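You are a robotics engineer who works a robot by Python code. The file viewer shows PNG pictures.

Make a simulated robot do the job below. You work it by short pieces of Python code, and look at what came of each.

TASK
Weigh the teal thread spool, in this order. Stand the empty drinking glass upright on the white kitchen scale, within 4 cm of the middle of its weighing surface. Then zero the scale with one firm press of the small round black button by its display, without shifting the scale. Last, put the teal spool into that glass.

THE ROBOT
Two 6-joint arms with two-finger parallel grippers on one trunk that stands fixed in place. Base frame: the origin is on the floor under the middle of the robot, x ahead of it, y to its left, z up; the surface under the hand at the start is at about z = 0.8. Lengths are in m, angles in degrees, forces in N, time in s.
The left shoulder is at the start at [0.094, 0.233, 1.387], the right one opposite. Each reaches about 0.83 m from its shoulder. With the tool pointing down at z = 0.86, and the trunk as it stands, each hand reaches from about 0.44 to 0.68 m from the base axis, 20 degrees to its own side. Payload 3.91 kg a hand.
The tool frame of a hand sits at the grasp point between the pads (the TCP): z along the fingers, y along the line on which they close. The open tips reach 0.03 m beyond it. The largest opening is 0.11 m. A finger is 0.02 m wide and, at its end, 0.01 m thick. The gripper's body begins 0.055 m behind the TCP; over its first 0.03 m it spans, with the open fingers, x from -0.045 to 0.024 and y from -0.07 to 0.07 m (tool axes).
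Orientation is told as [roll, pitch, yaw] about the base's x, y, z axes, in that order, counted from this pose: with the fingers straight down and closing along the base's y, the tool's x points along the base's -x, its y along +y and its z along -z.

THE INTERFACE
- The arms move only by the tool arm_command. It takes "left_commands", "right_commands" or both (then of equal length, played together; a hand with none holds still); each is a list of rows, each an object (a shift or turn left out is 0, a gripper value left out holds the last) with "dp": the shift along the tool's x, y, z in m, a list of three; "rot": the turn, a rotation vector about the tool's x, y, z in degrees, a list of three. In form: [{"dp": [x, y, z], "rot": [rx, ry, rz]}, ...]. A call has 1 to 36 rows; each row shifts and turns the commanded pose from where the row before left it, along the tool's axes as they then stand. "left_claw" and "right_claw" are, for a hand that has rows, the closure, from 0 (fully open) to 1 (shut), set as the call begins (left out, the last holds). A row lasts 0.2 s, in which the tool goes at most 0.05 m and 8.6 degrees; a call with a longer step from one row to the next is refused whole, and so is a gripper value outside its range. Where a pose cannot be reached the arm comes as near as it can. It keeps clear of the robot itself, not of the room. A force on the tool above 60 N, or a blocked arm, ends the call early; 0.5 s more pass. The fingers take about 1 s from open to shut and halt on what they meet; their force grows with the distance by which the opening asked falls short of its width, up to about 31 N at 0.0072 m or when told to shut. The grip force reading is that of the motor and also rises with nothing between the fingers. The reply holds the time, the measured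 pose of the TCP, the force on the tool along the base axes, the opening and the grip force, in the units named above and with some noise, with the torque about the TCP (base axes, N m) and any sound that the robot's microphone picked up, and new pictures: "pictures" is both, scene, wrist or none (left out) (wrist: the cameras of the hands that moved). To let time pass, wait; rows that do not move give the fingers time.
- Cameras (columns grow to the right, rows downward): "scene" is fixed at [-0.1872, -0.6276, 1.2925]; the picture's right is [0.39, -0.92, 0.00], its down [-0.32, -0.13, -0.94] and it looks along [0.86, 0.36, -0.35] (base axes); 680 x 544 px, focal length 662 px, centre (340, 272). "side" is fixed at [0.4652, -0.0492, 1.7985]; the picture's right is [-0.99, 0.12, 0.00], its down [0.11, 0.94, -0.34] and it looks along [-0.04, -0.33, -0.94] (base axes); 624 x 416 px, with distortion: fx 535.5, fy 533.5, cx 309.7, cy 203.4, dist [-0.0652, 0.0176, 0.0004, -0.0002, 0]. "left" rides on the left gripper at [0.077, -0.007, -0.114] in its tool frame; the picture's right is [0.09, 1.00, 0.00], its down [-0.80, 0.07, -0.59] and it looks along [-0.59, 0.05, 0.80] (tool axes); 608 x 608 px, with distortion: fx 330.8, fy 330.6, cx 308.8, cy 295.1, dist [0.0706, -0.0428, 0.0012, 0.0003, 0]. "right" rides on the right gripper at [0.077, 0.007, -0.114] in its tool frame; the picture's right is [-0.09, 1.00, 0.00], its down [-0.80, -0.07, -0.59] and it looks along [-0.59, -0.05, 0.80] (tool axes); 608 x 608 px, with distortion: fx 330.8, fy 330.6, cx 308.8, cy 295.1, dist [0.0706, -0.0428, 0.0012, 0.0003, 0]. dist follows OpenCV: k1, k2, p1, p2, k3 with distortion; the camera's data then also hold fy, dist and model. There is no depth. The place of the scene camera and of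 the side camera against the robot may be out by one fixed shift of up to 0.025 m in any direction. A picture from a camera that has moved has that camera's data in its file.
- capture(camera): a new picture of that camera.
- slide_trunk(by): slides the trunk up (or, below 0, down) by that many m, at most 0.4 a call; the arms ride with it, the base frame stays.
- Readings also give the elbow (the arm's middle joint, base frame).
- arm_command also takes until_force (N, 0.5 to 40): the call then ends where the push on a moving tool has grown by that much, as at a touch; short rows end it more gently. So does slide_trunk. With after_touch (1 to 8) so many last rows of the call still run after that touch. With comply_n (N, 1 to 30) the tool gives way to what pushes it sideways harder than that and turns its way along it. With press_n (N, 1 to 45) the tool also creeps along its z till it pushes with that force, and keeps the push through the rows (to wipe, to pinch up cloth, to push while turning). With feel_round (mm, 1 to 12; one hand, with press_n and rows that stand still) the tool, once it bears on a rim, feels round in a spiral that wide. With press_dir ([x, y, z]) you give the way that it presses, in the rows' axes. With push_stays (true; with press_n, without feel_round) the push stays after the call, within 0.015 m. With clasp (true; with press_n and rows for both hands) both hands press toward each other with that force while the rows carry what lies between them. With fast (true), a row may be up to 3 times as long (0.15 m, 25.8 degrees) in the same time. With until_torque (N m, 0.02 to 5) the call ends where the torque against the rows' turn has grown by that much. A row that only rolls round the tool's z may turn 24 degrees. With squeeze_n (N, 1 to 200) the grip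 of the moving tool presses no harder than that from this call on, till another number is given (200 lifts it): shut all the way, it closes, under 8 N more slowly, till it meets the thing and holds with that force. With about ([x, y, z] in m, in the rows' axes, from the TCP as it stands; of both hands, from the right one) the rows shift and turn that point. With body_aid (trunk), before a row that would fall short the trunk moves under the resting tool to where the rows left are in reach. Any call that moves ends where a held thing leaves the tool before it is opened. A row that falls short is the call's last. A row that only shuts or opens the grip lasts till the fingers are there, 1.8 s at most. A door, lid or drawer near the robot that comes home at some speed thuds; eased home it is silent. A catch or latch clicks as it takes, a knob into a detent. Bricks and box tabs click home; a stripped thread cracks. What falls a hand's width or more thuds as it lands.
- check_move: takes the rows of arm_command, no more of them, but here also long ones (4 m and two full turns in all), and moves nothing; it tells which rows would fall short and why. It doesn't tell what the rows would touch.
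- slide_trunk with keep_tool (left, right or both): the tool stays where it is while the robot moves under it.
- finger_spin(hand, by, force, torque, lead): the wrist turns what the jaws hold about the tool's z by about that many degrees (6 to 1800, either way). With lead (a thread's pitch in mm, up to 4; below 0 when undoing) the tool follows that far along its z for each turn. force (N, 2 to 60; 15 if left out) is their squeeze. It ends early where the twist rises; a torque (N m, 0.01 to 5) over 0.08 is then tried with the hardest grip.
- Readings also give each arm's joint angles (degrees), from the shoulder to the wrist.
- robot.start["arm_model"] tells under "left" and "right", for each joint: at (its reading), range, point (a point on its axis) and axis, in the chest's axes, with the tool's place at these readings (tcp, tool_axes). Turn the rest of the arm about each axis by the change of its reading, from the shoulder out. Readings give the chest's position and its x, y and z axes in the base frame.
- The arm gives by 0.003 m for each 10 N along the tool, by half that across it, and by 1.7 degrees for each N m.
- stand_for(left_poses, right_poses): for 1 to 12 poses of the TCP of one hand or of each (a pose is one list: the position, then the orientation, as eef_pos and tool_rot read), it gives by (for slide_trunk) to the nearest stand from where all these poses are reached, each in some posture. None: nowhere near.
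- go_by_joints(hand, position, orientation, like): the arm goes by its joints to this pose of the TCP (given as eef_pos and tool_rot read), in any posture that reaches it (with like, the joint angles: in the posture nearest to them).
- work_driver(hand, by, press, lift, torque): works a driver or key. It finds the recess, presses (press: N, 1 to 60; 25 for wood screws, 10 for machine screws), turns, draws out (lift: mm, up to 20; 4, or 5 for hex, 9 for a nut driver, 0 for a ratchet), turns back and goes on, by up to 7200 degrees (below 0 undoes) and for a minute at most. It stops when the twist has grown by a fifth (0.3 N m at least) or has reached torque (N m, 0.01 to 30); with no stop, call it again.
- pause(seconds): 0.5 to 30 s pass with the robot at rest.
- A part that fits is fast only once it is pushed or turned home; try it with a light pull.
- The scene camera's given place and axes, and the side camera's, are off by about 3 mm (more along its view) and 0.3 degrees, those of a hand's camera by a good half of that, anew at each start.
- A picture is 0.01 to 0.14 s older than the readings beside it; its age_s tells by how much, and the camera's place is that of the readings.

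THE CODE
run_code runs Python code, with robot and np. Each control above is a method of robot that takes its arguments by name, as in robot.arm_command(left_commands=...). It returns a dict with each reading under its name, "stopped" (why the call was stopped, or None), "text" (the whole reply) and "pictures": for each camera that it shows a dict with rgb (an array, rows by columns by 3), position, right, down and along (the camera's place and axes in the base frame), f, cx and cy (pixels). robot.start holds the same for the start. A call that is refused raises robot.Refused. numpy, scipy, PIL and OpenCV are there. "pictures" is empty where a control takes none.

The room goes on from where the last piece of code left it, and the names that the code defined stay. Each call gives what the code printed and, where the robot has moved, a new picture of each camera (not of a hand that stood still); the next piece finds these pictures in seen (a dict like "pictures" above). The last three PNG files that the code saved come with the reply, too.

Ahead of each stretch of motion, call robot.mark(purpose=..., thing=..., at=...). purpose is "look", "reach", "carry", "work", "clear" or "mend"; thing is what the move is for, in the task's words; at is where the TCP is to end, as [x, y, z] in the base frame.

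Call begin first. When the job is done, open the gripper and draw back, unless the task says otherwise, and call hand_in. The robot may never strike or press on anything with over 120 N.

Request:
begin()

```text
The code runs in /workdir/runs/start0.
clock: 0.0
left_eef_pos: [0.5985, -0.0318, 1.081]
left_tool_rot: [0.2, 0.1, 0.1]
left_contact_force: [0.3, -0.3, 0.1]
left_moment: [0.04, 0.02, 0.01]
left_opening: 0.1099
left_finger_force: 0.1
left_joint angles: [53.7, -18.8, 0.0, 59.8, -6.5, -111.3, 24.0]
left_elbow: [0.3422, 0.0885, 1.1877]
right_eef_pos: [0.3515, -0.4217, 1.1721]
right_tool_rot: [0.1, 0.1, 0.0]
right_contact_force: [0.2, 0.5, -1.3]
right_moment: [-0.01, 0.03, 0.0]
right_opening: 0.1102
right_finger_force: 0.1
right_joint angles: [2.9, 81.5, 0.0, 127.5, -95.2, 97.3, -142.0]
right_elbow: [0.1071, -0.5802, 1.3299]
trunk travel left (down, up): [-0.875, 0.065]
chest position: [0.0038, -0.0037, 1.3807]
chest axes: [[1.0, 0.0002, -0.0037], [-0.0002, 1.0, 0.0026], [0.0037, -0.0026, 1.0]]
at 0 s; pictures: scene, right, left, side
```

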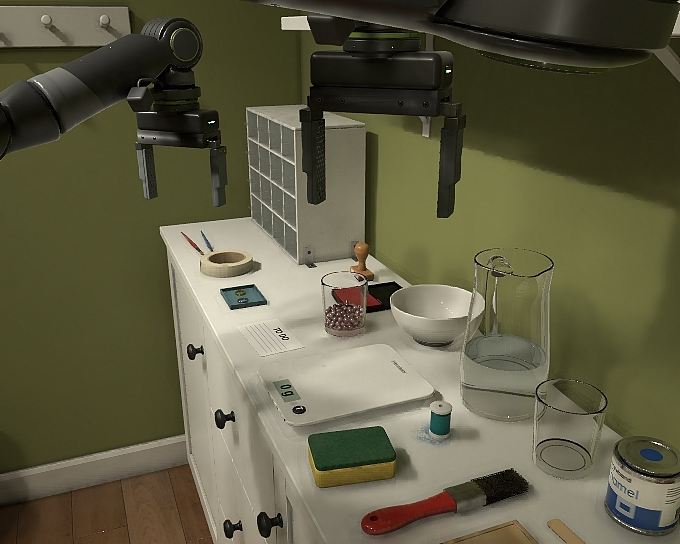

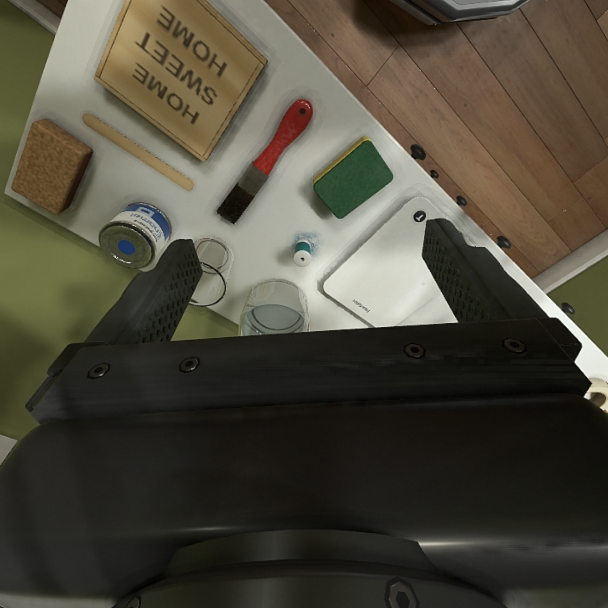

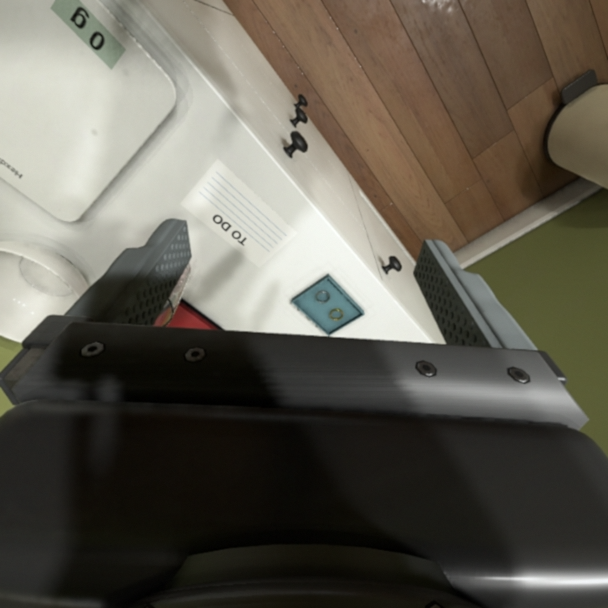

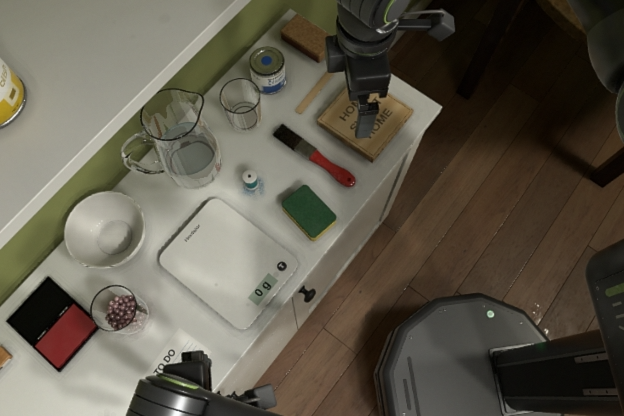

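```python
import cv2, numpy as np, json
from PIL import Image
S=robot.start
print(S.keys())
P=S['pictures']
for k,v in P.items():
    print(k,{a:(b if a!='rgb' else b.shape) for a,b in v.items()})
    Image.fromarray(v['rgb']).save(f's0_{k}.png')
print(json.dumps(S['arm_model'],default=str))
def crop(pic,box,sc,name):
    im=Image.fromarray(pic['rgb']).crop(box)
    im=im.resize((int(im.width*sc),int(im.height*sc)),Image.LANCZOS)
    im.save(name)
crop(P['scene'],(240,230,680,544),3,'a.png')
crop(P['side'],(100,40,380,350),4,'b.png')
crop(P['right'],(160,160,460,360),4,'c.png')
```

```text
dict_keys(['stopped', 'text', 'clock', 'left_eef_pos', 'left_tool_rot', 'left_contact_force', 'left_moment', 'left_opening', 'left_finger_force', 'left_joint angles', 'left_elbow', 'right_eef_pos', 'right_tool_rot', 'right_contact_force', 'right_moment', 'right_opening', 'right_finger_force', 'right_joint angles', 'right_elbow', 'trunk travel left (down, up)', 'chest position', 'chest axes', 'pictures', 'arm_model'])
scene {'position': array([-0.1872, -0.6276,  1.2925]), 'right': array([ 0.3873, -0.922 ,  0.    ]), 'down': array([-0.3205, -0.1346, -0.9376]), 'along': array([ 0.8645,  0.3631, -0.3477]), 'f': 662.1, 'cx': 340.0, 'cy': 272.0, 'age_s': 0.125, 'rgb': (544, 680, 3)}
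right {'position': array([ 0.2746, -0.4156,  1.2866]), 'right': array([0.0868, 0.9963, 0.0025]), 'down': array([ 0.8018, -0.0713,  0.5933]), 'along': array([ 0.5912, -0.0495, -0.8049]), 'f': 330.8, 'cx': 308.8, 'cy': 295.1, 'fy': 330.6, 'dist': array([ 0.0706, -0.0428,  0.0012,  0.0003,  0.    ]), 'model': 'radial', 'age_s': 0.132, 'rgb': (608, 608, 3)}
left {'position': array([ 0.5223, -0.0368,  1.1977]), 'right': array([-8.94e-02,  9.96e-01,  3.00e-04]), 'down': array([0.8021, 0.0717, 0.5929]), 'along': array([ 0.5905,  0.0532, -0.8052]), 'f': 330.8, 'cx': 308.8, 'cy': 295.1, 'fy': 330.6, 'dist': array([ 0.0706, -0.0428,  0.0012,  0.0003,  0.    ]), 'model': 'radial', 'age_s': 0.114, 'rgb': (608, 608, 3)}
side {'position': array([ 0.4652, -0.0492,  1.7985]), 'right': array([-0.9931,  0.1174,  0.    ]), 'down': array([ 0.1106,  0.9354, -0.336 ]), 'along': array([-0.0395, -0.3336, -0.9419]), 'f': 535.5, 'cx': 309.7, 'cy': 203.4, 'fy': 533.5, 'dist': array([-0.0652,  0.0176,  0.0004, -0.0002,  0.    ]), 'model': 'radial', 'age_s': 0.11, 'rgb': (416, 624, 3)}
{"left": {"at": [53.73, -18.84, 0.0, 59.77, -6.53, -111.25, 24.0], "range": [[-66.0, 170.0], [-23.0, 147.0], [0.0, 0.0], [2.0, 144.0], [-164.0, 164.0], [-115.0, 115.0], [-172.0, 172.0]], "point": [[0.0749, 0.1686, 0.0], [0.0888, 0.2369, 0.0068], [0.1599, 0.1939, -0.0575], [0.3376, 0.0898, -0.1916], [0.4222, 0.0497, -0.1758], [0.5898, -0.0245, -0.103], [0.5901, -0.0247, -0.158]], "axis": [[0.0009, -0.9696, -0.2449], [0.5887, -0.1974, 0.7838], [0.0, 0.0, 0.0], [-0.4414, -0.8909, 0.1072], [-0.8496, 0.3765, -0.3694], [-0.4057, -0.914, 0.0015], [-0.0061, 0.0044, 1.0]], "slides": [false, false, false, false, false, false, false], "tcp": [0.5909, -0.0253, -0.293], "tool_axes": [[-1.0, -0.0011, -0.0061], [-0.001, 1.0, -0.0044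], [0.0061, -0.0044, -1.0]]}, "right": {"at": [2.86, 81.52, 0.0, 127.45, -95.18, 97.3, -141.99], "range": [[-66.0, 170.0], [-23.0, 147.0], [0.0, 0.0], [2.0, 144.0], [-164.0, 164.0], [-115.0, 115.0], [-172.0, 172.0]], "point": [[0.0749, -0.1614, 0.0009], [0.0757, -0.2314, 0.0011], [0.0778, -0.3353, -0.0141], [0.1027, -0.5774, -0.0484], [0.1876, -0.5362, -0.038], [0.3415, -0.4156, -0.0126], [0.3418, -0.4158, -0.0676]], "axis": [[-0.0009, -0.9683, 0.2499], [-0.9986, -0.0125, -0.0521], [0.0, 0.0, 0.0], [-0.0497, -0.1452, 0.9882], [0.7806, 0.6115, 0.1291], [-0.616, 0.7877, -0.0067], [0.0058, -0.004, -1.0]], "slides": [false, false, false, false, false, false, false], "tcp": [0.3426, -0.4164, -0.2026], "tool_axes": [[-1.0, -0.0003, -0.0058], [-0.0002, 1.0, -0.004], [0.0058, -0.004, -1.0]]}}
at 0 s; pictures: a.png, b.png, c.png
```

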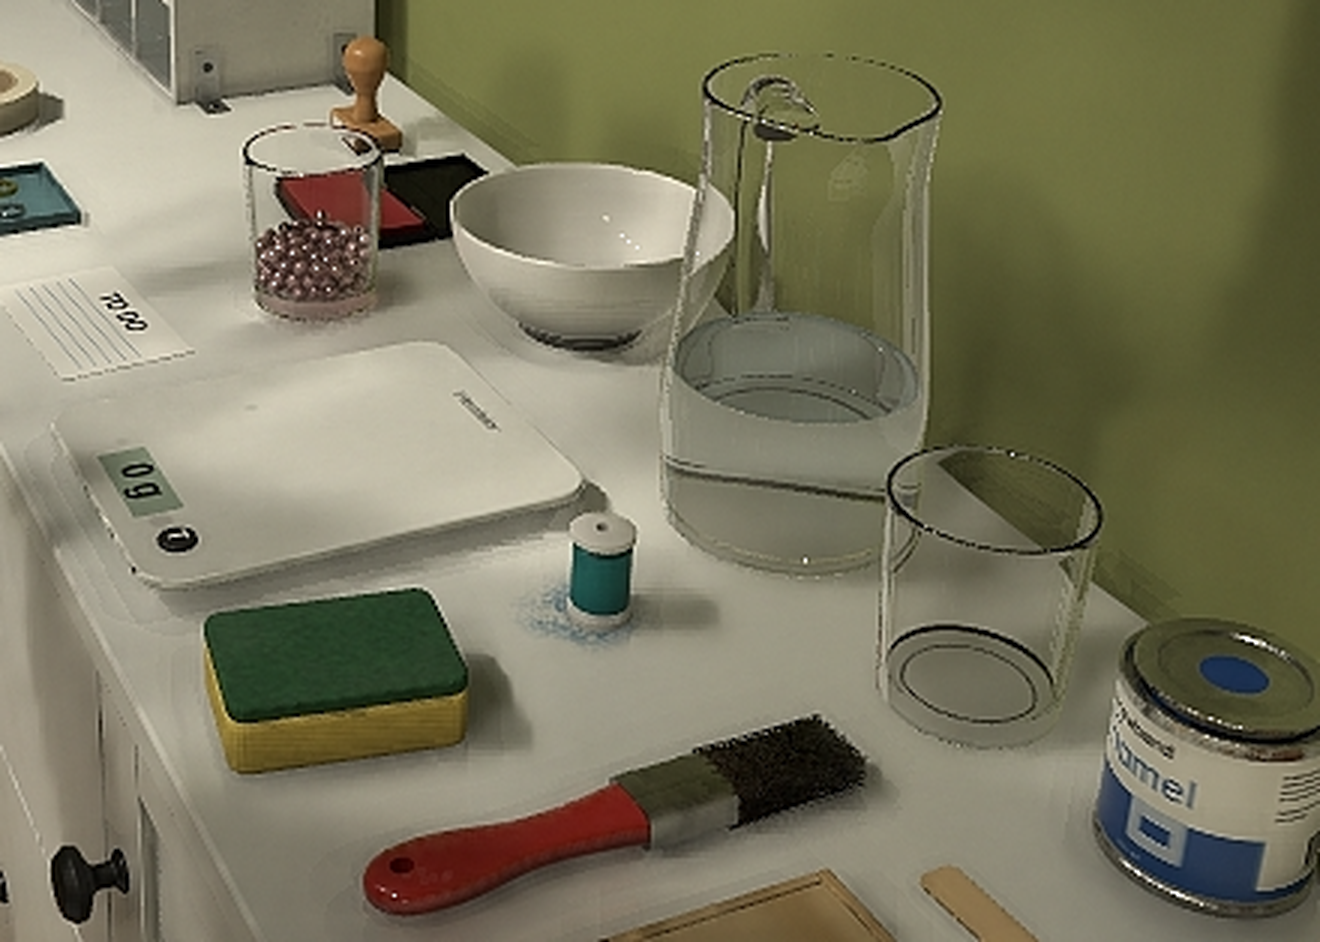

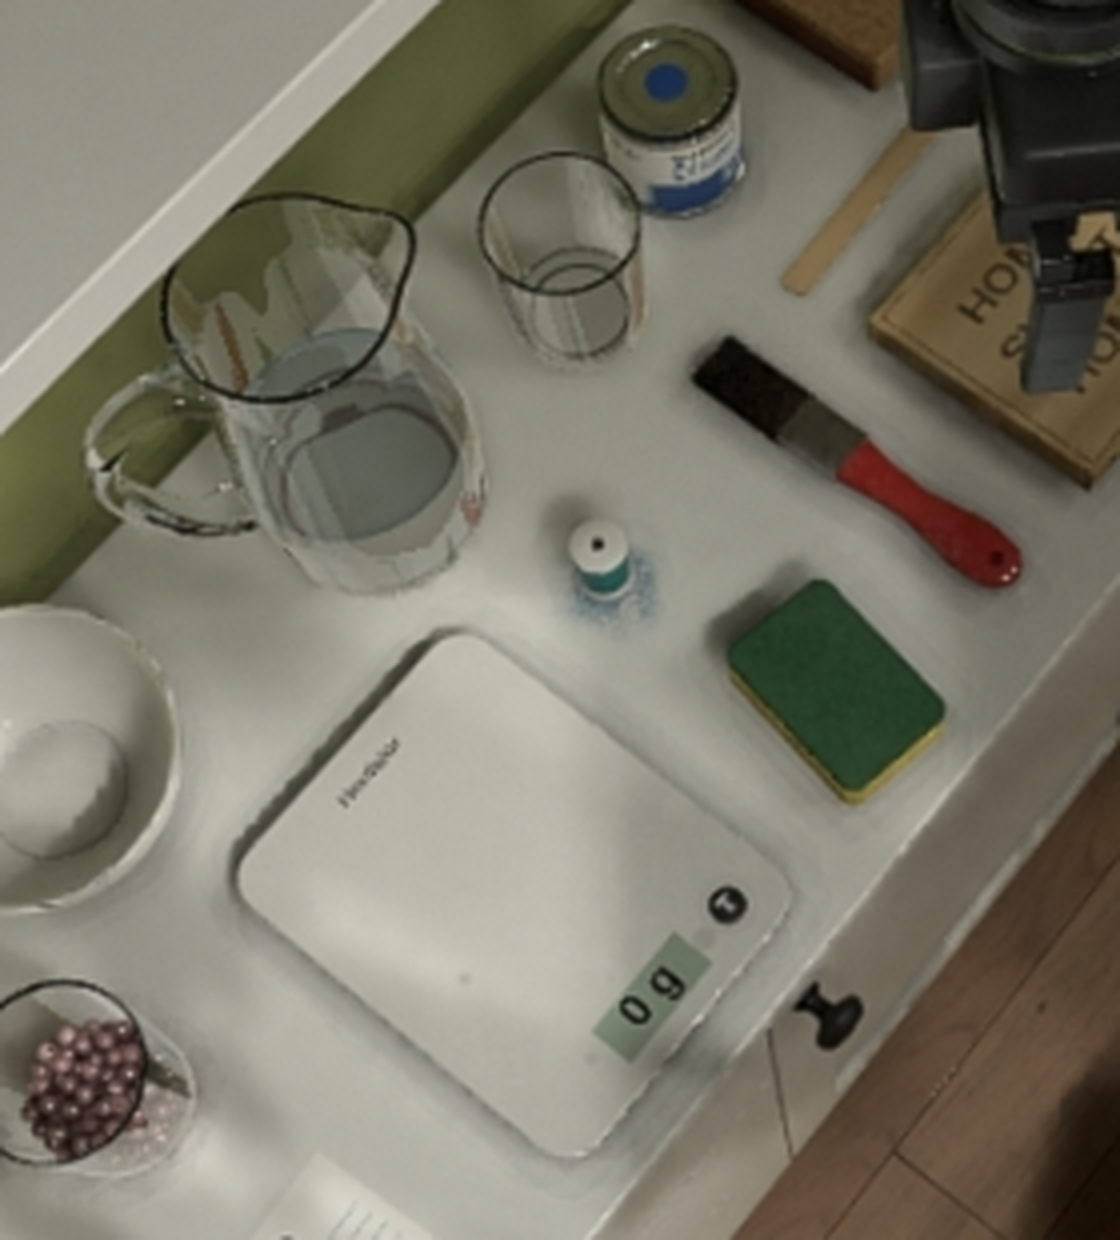

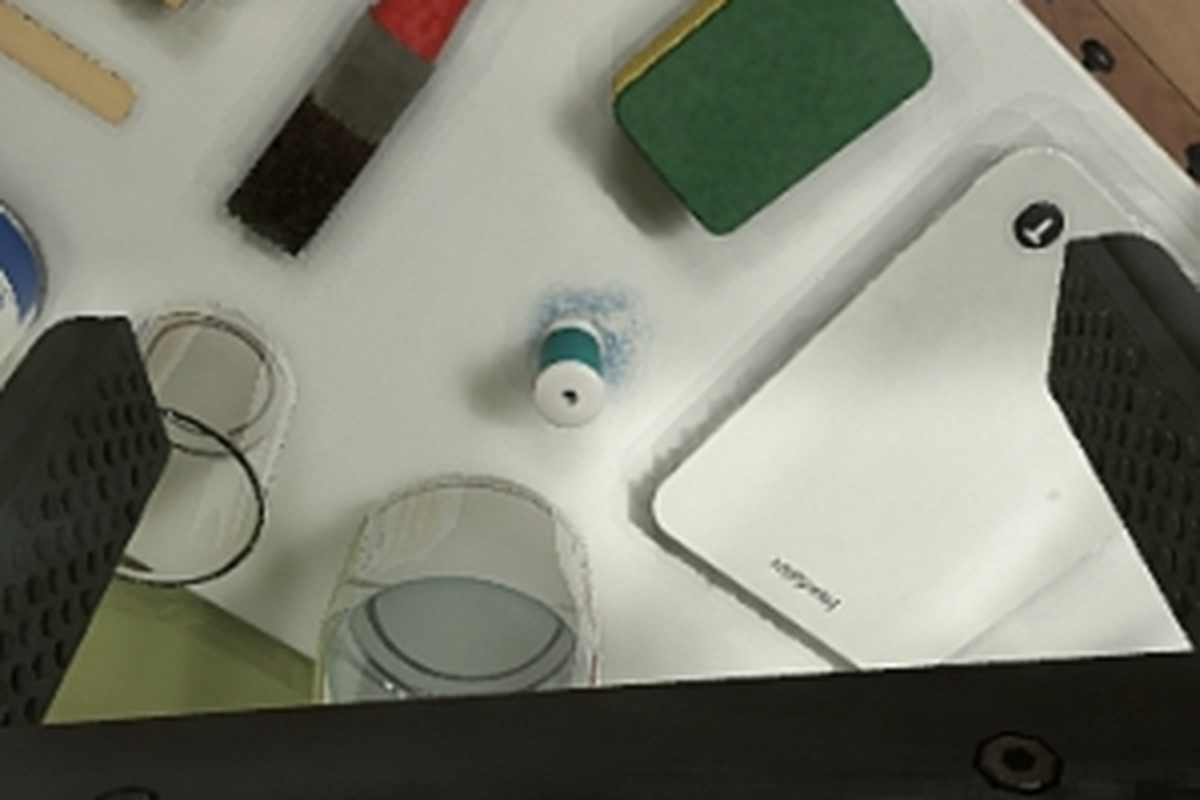

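```python
from scipy.optimize import least_squares
from scipy.spatial.transform import Rotation as Rot
def camR(c): return np.array([c['right'],c['down'],c['along']])
def K(c): return np.array([[c['f'],0,c['cx']],[0,c.get('fy',c['f']),c['cy']],[0,0,1.]])
def D(c): return np.array(c.get('dist',np.zeros(5)),float)
def proj(c,X,sh=0):
    X=np.atleast_2d(X).astype(float)
    Y=(X-(c['position']+sh))@camR(c).T
    uv,_=cv2.projectPoints(Y,np.zeros(3),np.zeros(3),K(c),D(c))
    return uv[:,0,:]
def ray(c,uv):
    n=cv2.undistortPoints(np.array([[uv]],float),K(c),D(c))[0,0]
    d=camR(c).T@np.array([n[0],n[1],1.]); return d/np.linalg.norm(d)
def onz(c,uv,z,sh=0):
    d=ray(c,uv); p=c['position']+sh
    return p+d*(z-p[2])/d[2]
def tri(obs):
    A=np.zeros((3,3));b=np.zeros(3)
    for c,uv,sh in obs:
        d=ray(c,uv);M=np.eye(3)-np.outer(d,d);A+=M;b+=M@(c['position']+sh)
    return np.linalg.solve(A,b)
a=lambda x,y:(x/3+240-.5,y/3+230-.5)
b=lambda x,y:(x/4+100-.5,y/4+40-.5)
c_=lambda x,y:(x/4+160-.5,y/4+160-.5)
F={'button':dict(scene=a(177,539),side=b(727,905),right=c_(1039,226)),
'spooltop':dict(scene=a(601,526),side=b(598,544),right=c_(570,397)),
'tin':dict(scene=a(1234,674),side=b(666,82),right=(125.5,246.5)),
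'brush':dict(scene=a(402,864),side=b(998,559),right=(302.5,110.5)),
'spot':dict(scene=a(251,407),side=b(464,978),right=c_(1053,495),left=(94.5,131.5)),
}
for n,f in F.items():
    print(n,tri([(P[k],f[k],0) for k in ('scene','side')]).round(4))
names=list(F)
def res(x):
    r=[]
    for i,n in enumerate(names):
        X=x[6+3*i:9+3*i]
        for k,uv in F[n].items():
            sh={'scene':x[:3],'side':x[:3]+x[3:6]}.get(k,0)
            r+=list(proj(P[k],X,sh)[0]-uv)
    r+=list(x[3:6]/0.004)
    return np.array(r)
x0=np.r_[np.zeros(6),np.concatenate([tri([(P[k],F[n][k],0) for k in ('scene','side')]) for n in names])]
s=least_squares(res,x0)
print(s.x[:6].round(4));print(dict(zip(names,s.x[6:].reshape(-1,3).round(4).tolist())));print(s.fun.round(1))
crop(P['left'],(0,0,400,360),3,'a.png')
crop(P['scene'],(130,200,420,440),4,'b.png')
crop(P['right'],(0,0,400,340),3,'c.png')
```

```text
button [ 0.4922 -0.2811  0.8159]
spooltop [ 0.5356 -0.4606  0.8407]
tin [ 0.4787 -0.7007  0.8705]
brush [ 0.3409 -0.442   0.8114]
spot [ 0.617  -0.2609  0.8152]
[-0.0036  0.0149 -0.0001 -0.0003 -0.0033  0.0001]
{'button': [0.4879, -0.2682, 0.8173], 'spooltop': [0.5309, -0.4472, 0.8421], 'tin': [0.4741, -0.6866, 0.8718], 'brush': [0.3369, -0.4284, 0.8128], 'spot': [0.6121, -0.2487, 0.8174]}
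[ 0.1 -0.  -0.1  0.   0.1 -0.2  0.1  0.   0.2  0.1  0.1  0.1 -0.2  0.2
  0.2  0.  -0.2  0.4 -0.4 -0.  -0.2  0.1 -0.5  0.1  0.4 -0.3 -0.  -0.5
 -0.   0.4  0.5 -0.5 -0.1 -0.8  0. ]
at 0 s; pictures: a.png, b.png, c.png
```

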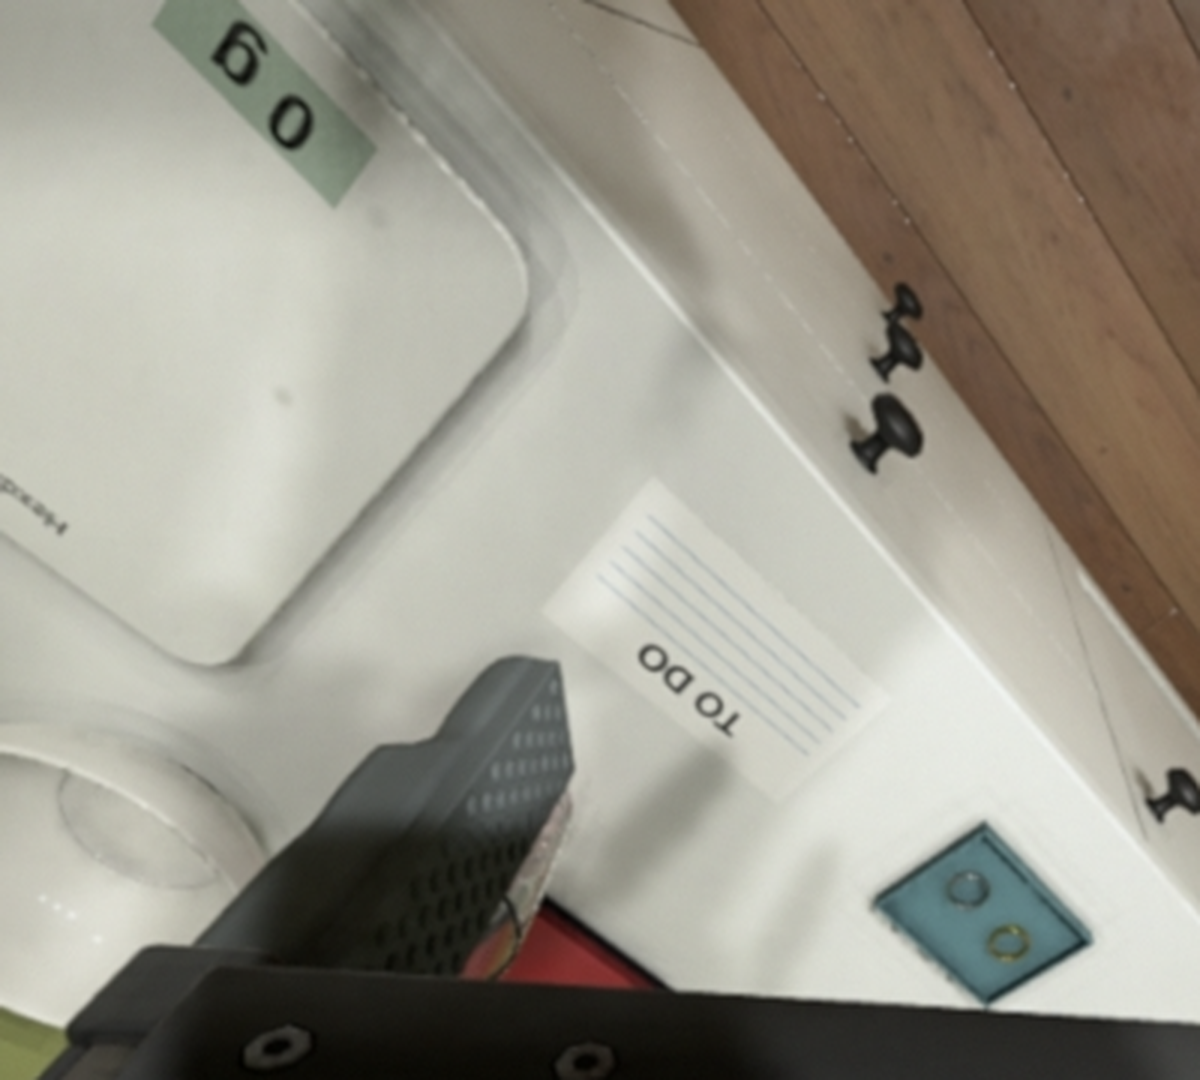

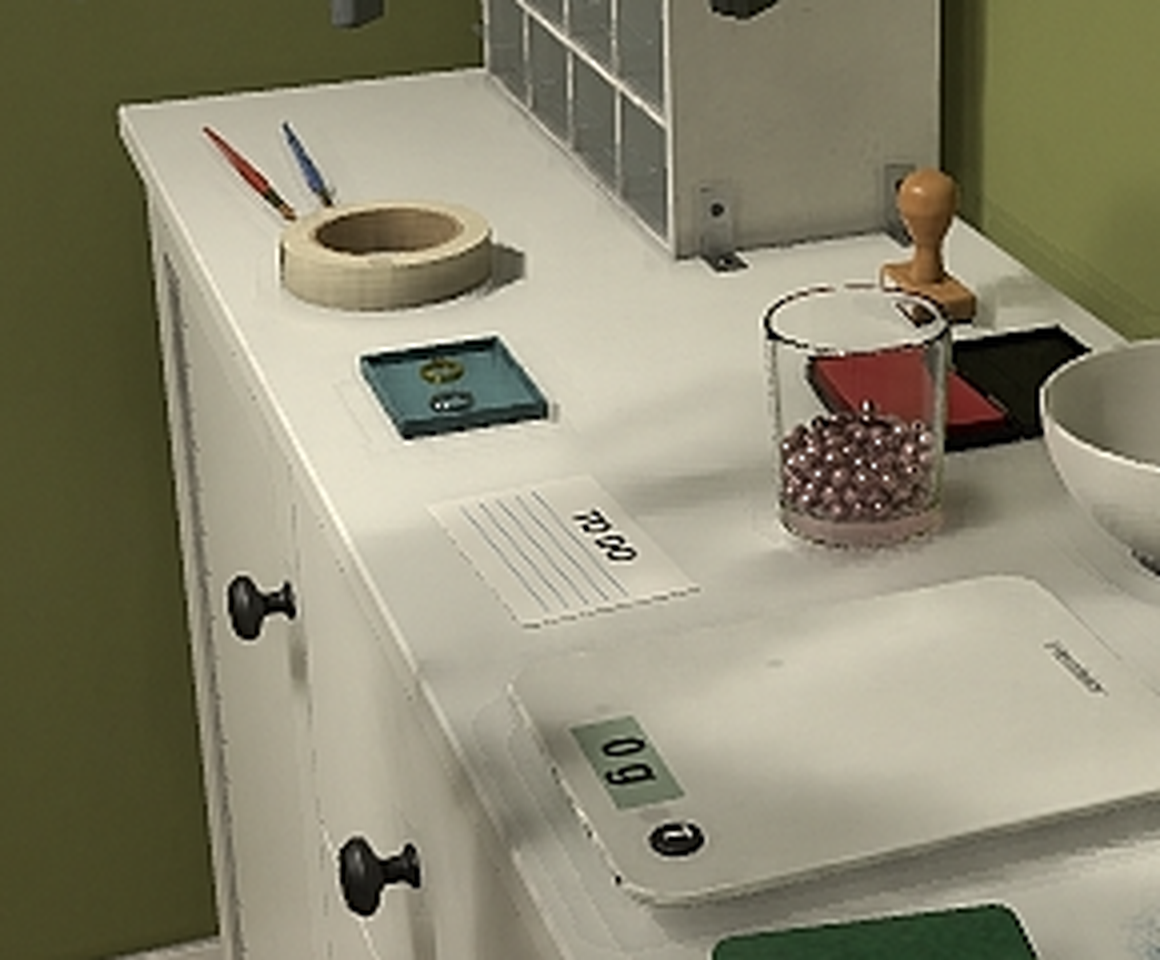

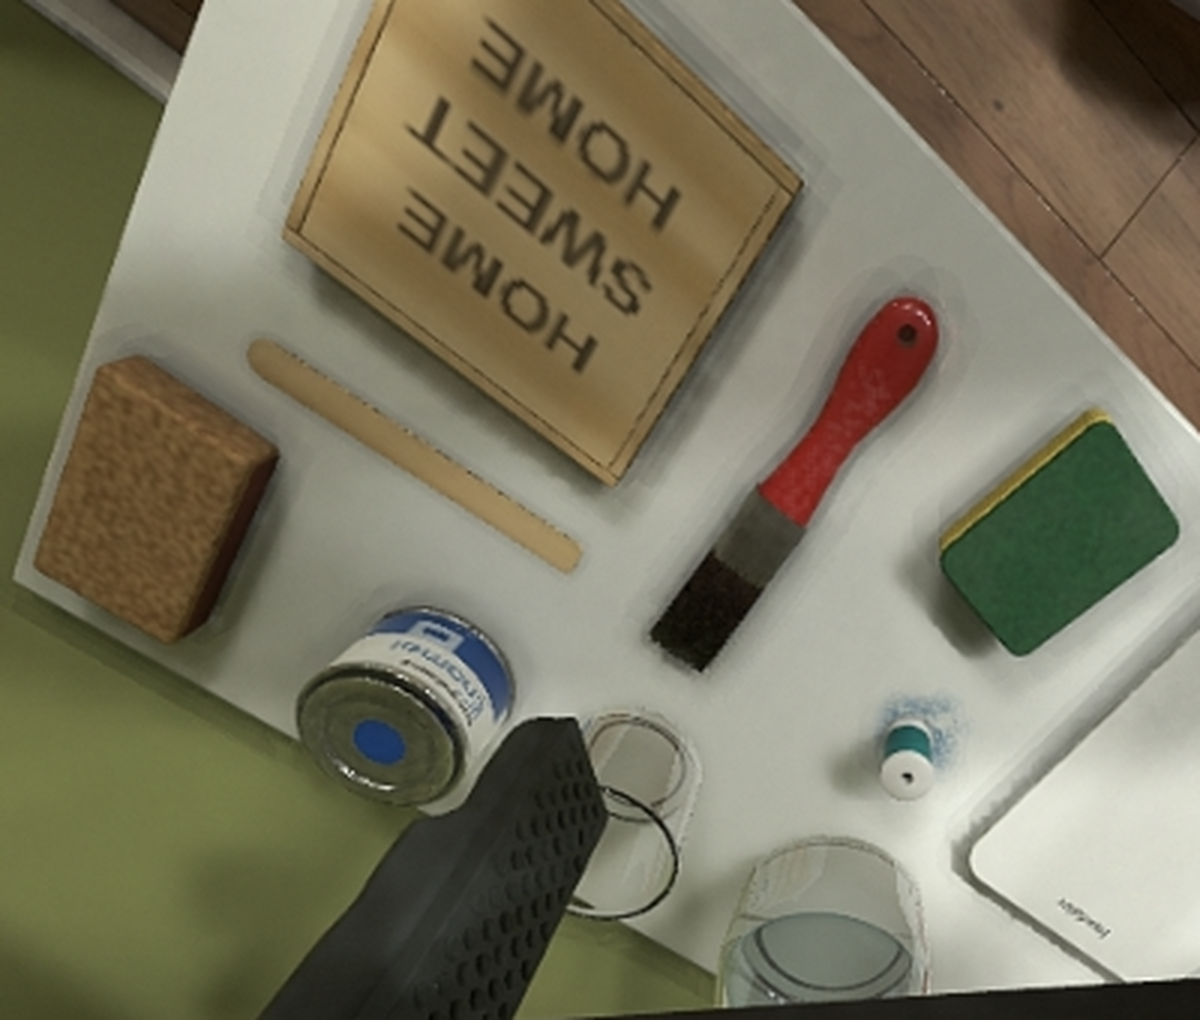

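```python
SH={'scene':s.x[:3].copy(),'side':s.x[:3]+s.x[3:6],'right':0,'left':0}
def fitcircle(obs,x0):
    th=np.linspace(0,2*np.pi,720)
    def r(x):
        C=np.c_[x[0]+x[3]*np.cos(th),x[1]+x[3]*np.sin(th),np.full_like(th,x[2])]
        o=[]
        for c,sh,pts in obs:
            uv=proj(c,C,sh)
            for p in pts: o.append(np.min(np.linalg.norm(uv-np.array(p),axis=1)))
        return np.array(o)
    q=least_squares(r,x0,diff_step=1e-3); return q.x,q.fun
rim=[(P['scene'],SH['scene'],[a(*p) for p in [(888,489),(1102,513),(985,447),(1015,551),(930,532),(1060,468),(925,455),(1075,543)]]),
(P['side'],SH['side'],[b(*p) for p in [(481,225),(640,222),(560,153),(560,292),(505,173),(617,272),(505,275),(617,173)]]),
(P['right'],0,[c_(*p) for p in [(262,515),(175,585),(180,413),(232,450),(235,565)]])]
x,f=fitcircle(rim,[.53,-.59,.89,.037]);print('glass rim',x.round(4),f.round(1))
GL=x
jug=[(P['scene'],SH['scene'],[a(*p) for p in [(704,91),(800,54),(760,127),(880,65),(740,62),(820,138)]]),
(P['side'],SH['side'],[b(*p) for p in [(164,305),(280,400),(200,375),(360,365),(215,220),(280,195)]])]
x,f=fitcircle(jug,[.63,-.5,1.0,.05]);print('jug rim',x.round(4),f.round(1))
print('spout',tri([(P['scene'],a(925,120),SH['scene']),(P['side'],b(410,218),SH['side'])]).round(4))
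# table height from TO DO paper
d=lambda x,y:(x/4+130-.5,y/4+200-.5); l=lambda x,y:(x/3-.5,y/3-.5)
for u,v in [(d(527,627),l(656,478)),(d(700,589),l(541,611)),(d(429,508),l(888,698))]:
    print('paper',tri([(P['scene'],u,SH['scene']),(P['left'],v,0)]).round(4))
print('stick',tri([(P['scene'],a(938,872),SH['scene']),(P['side'],b(792,288),SH['side']),(P['right'],l(577,562),0)]).round(4))
# scale edges from side
pts={'e1':[(500,655),(760,865)],'e2':[(770,940),(610,1135)],'e3':[(535,1145),(255,910)],'e4':[(255,845),(430,648)]}
L={k:[onz(P['side'],b(*p),.8172,SH['side'])[:2] for p in v] for k,v in pts.items()}
def inter(A,B):
    t=np.linalg.solve(np.c_[A[1]-A[0],B[0]-B[1]],B[0]-A[0]);return A[0]+t[0]*(A[1]-A[0])
C=np.array([inter(L[p],L[q]) for p,q in [('e1','e2'),('e2','e3'),('e3','e4'),('e4','e1')]]);print(C.round(4),C.mean(0),np.linalg.norm(C-np.roll(C,1,0),axis=1))
print('display',[onz(P['side'],b(*p),.8172,SH['side']).round(4) for p in [(675,932),(711,962),(630,1062),(592,1031)]])
# table back edge
print('back',[onz(P['side'],b(*p),.80,SH['side']).round(4) for p in [(60,595),(420,225),(630,5)]])
print('front',[onz(P['side'],b(*p),.80,SH['side']).round(4) for p in [(590,1235),(1115,565)]])
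for z in [1.1,1.15,1.2,1.25,1.3]:
    print('shelf',z,[onz(P['side'],b(*p),z,SH['side']).round(3) for p in [(0,375),(385,0)]])
crop(P['scene'],(240,0,680,260),3,'a.png')
crop(P['side'],(0,0,624,416),2,'b.png')
```

```text
glass rim [ 0.5326 -0.5992  0.8902  0.0393] [0.2 0.6 0.5 0.6 0.4 0.8 1.4 0.7 0.3 0.3 0.1 0.2 0.3 0.4 0.2 0.4 0.4 0.2
 0.8 0.1 0.1]
jug rim [ 0.6418 -0.506   1.0077  0.0499] [0.2 1.4 1.1 1.1 0.4 1.4 0.2 0.1 0.5 0.7 0.6 0.6]
spout [ 0.5896 -0.5451  1.0135]
paper [ 0.6323 -0.1305  0.7982]
paper [ 0.6885 -0.1805  0.799 ]
paper [ 0.714  -0.0366  0.7985]
stick [ 0.4213 -0.5997  0.7995]
[[ 0.452  -0.2665]
 [ 0.5683 -0.1509]
 [ 0.7232 -0.3065]
 [ 0.6055 -0.4263]] [ 0.58724527 -0.28752771] [0.22160514 0.16396884 0.21952103 0.16795751]
display [array([ 0.5129, -0.2581,  0.8172]), array([ 0.4977, -0.242 ,  0.8172]), array([ 0.539 , -0.2001,  0.8172]), array([ 0.5551, -0.2163,  0.8172])]
back [array([ 0.8067, -0.4699,  0.8   ]), array([ 0.6147, -0.6623,  0.8   ]), array([ 0.491 , -0.7905,  0.8   ])]
front [array([ 0.5653, -0.1266,  0.8   ]), array([ 0.2767, -0.4234,  0.8   ])]
shelf 1.1 [array([ 0.726, -0.431,  1.1  ]), array([ 0.578, -0.579,  1.1  ])]
shelf 1.15 [array([ 0.707, -0.402,  1.15 ]), array([ 0.569, -0.54 ,  1.15 ])]
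shelf 1.2 [array([ 0.688, -0.374,  1.2  ]), array([ 0.561, -0.501,  1.2  ])]
shelf 1.25 [array([ 0.669, -0.346,  1.25 ]), array([ 0.553, -0.463,  1.25 ])]
shelf 1.3 [array([ 0.65 , -0.318,  1.3  ]), array([ 0.544, -0.424,  1.3  ])]
at 0 s; pictures: a.png, b.png
```

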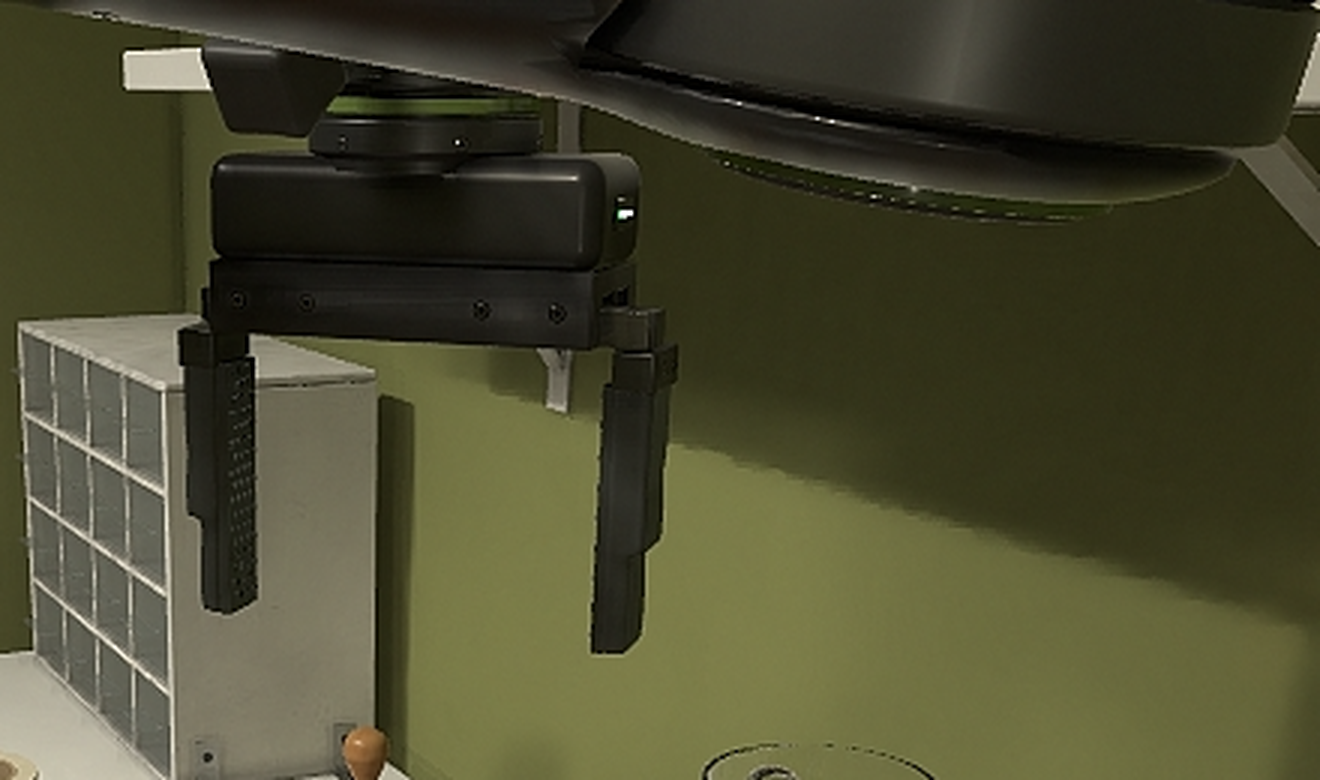

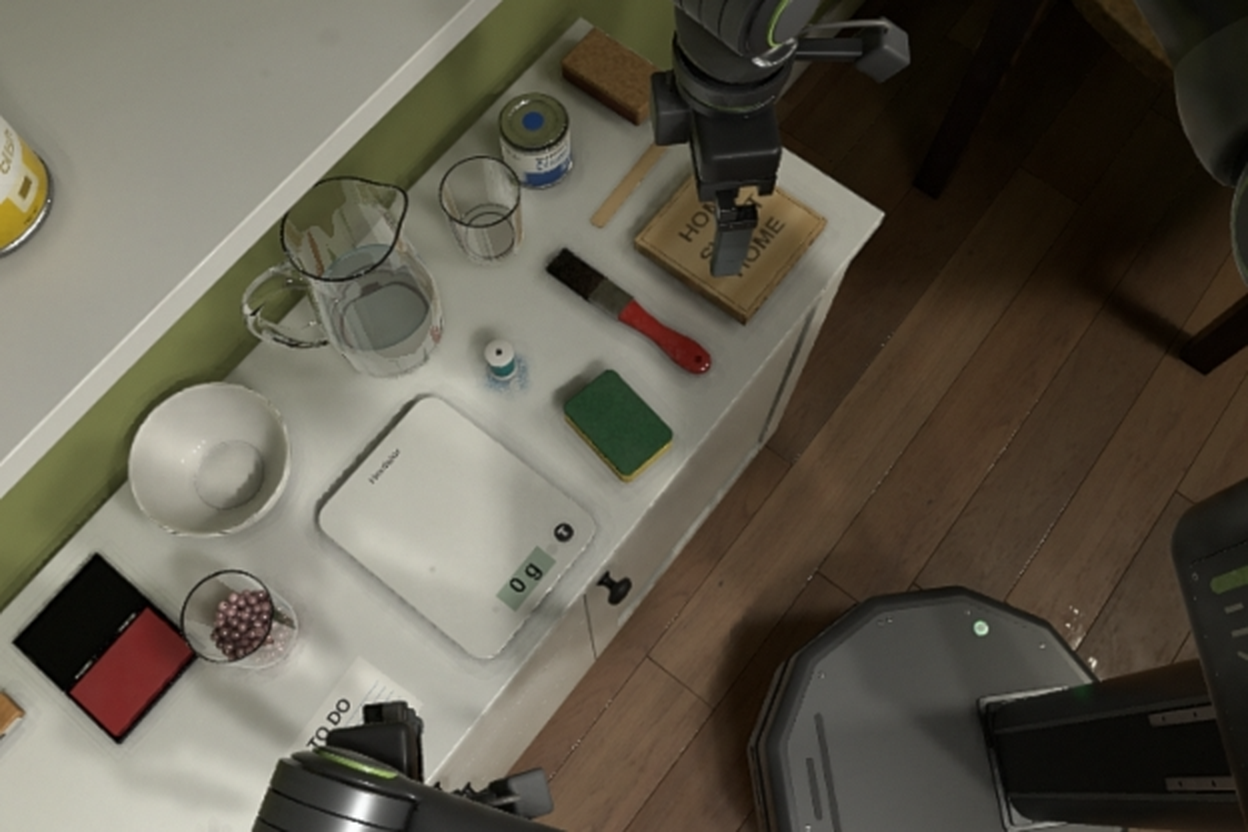

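```python
from PIL import ImageDraw
R0=np.diag([-1.,1,-1])
def rpy2R(r): return Rot.from_euler('xyz',r,degrees=True).as_matrix()@R0
def R2rpy(R): return Rot.from_matrix(R@R0.T).as_euler('xyz',degrees=True)
def circ(x,y,z,r,n=90):
    th=np.linspace(0,2*np.pi,n);return np.c_[x+r*np.cos(th),y+r*np.sin(th),np.full(n,z)]
def overlay(c,sh,box,sc,curves,name):
    im=Image.fromarray(c['rgb']).crop(box);im=im.resize((int(im.width*sc),int(im.height*sc)),Image.LANCZOS)
    dr=ImageDraw.Draw(im)
    for cv,col in curves:
        uv=(proj(c,cv,sh)+.5-np.array(box[:2]))*sc
        if len(uv)==1: dr.ellipse([uv[0,0]-3,uv[0,1]-3,uv[0,0]+3,uv[0,1]+3],outline=col)
        else: dr.line([tuple(p) for p in uv],fill=col,width=1)
    im.save(name);return im
def boxc(x0,x1,y0,y1,z0,z1):
    return np.array([[x0,y0,z0],[x1,y0,z0],[x1,y1,z0],[x0,y1,z0],[x0,y0,z0],[x0,y0,z1],[x1,y0,z1],[x1,y0,z0],[x1,y0,z1],[x1,y1,z1],[x1,y1,z0],[x1,y1,z1],[x0,y1,z1],[x0,y1,z0],[x0,y1,z1],[x0,y0,z1]])
# shelf
pn=np.cross(ray(P['side'],b(0,375)),ray(P['side'],b(385,0)));o=P['side']['position']+SH['side']
dd=ray(P['scene'],(280.5,17.5));o2=P['scene']['position']+SH['scene']
t=(o-o2)@pn/(dd@pn);X=o2+t*dd;print('shelf top corner',X,(X[0]-X[1])/2**.5,'bottom',(o2+t*ray(P['scene'],(280.8,29)))[2])
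cur=[(circ(*GL),'red'),(circ(GL[0],GL[1],.799,.035),'red'),(circ(.4741,-.6866,.872,.038),'yellow'),(circ(.4741,-.6866,.799,.038),'yellow'),
(circ(.6418,-.506,.803,.058),'cyan'),(circ(.6418,-.506,.86,.062),'cyan'),(circ(.6418,-.506,.95,.05),'cyan'),(circ(.6418,-.506,1.008,.05),'cyan'),
(circ(.5309,-.4472,.842,.014),'red'),(circ(.5309,-.4472,.799,.014),'red')]
overlay(P['scene'],SH['scene'],(400,230,680,544),4,cur,'a.png')
p=np.array(S['right_eef_pos']);R=rpy2R(S['right_tool_rot'])
W=lambda q:q@R.T+p
g=[(W(boxc(-.01,.01,.055,.065,0,.03)),'red'),(W(boxc(-.01,.01,-.065,-.055,0,.03)),'red'),(W(boxc(-.01,.01,.055,.07,-.055,0)),'red'),(W(boxc(-.01,.01,-.07,-.055,-.055,0)),'red'),
(W(boxc(-.024,.024,-.06,.06,-.10,-.055)),'yellow'),(W(boxc(-.062,-.03,-.02,.02,-.135,-.10)),'cyan'),(W(boxc(.065,.095,-.015,.03,-.135,-.105)),'cyan')]
overlay(P['scene'],SH['scene'],(270,0,490,230),5,g,'b.png')
overlay(P['side'],SH['side'],(300,0,480,160),6,g,'c.png')
```

```text
shelf top corner [ 0.93852733 -0.02286589  1.30747702] 0.6798076683466292 bottom 1.288152726375543
at 0 s; pictures: a.png, b.png, c.png
```

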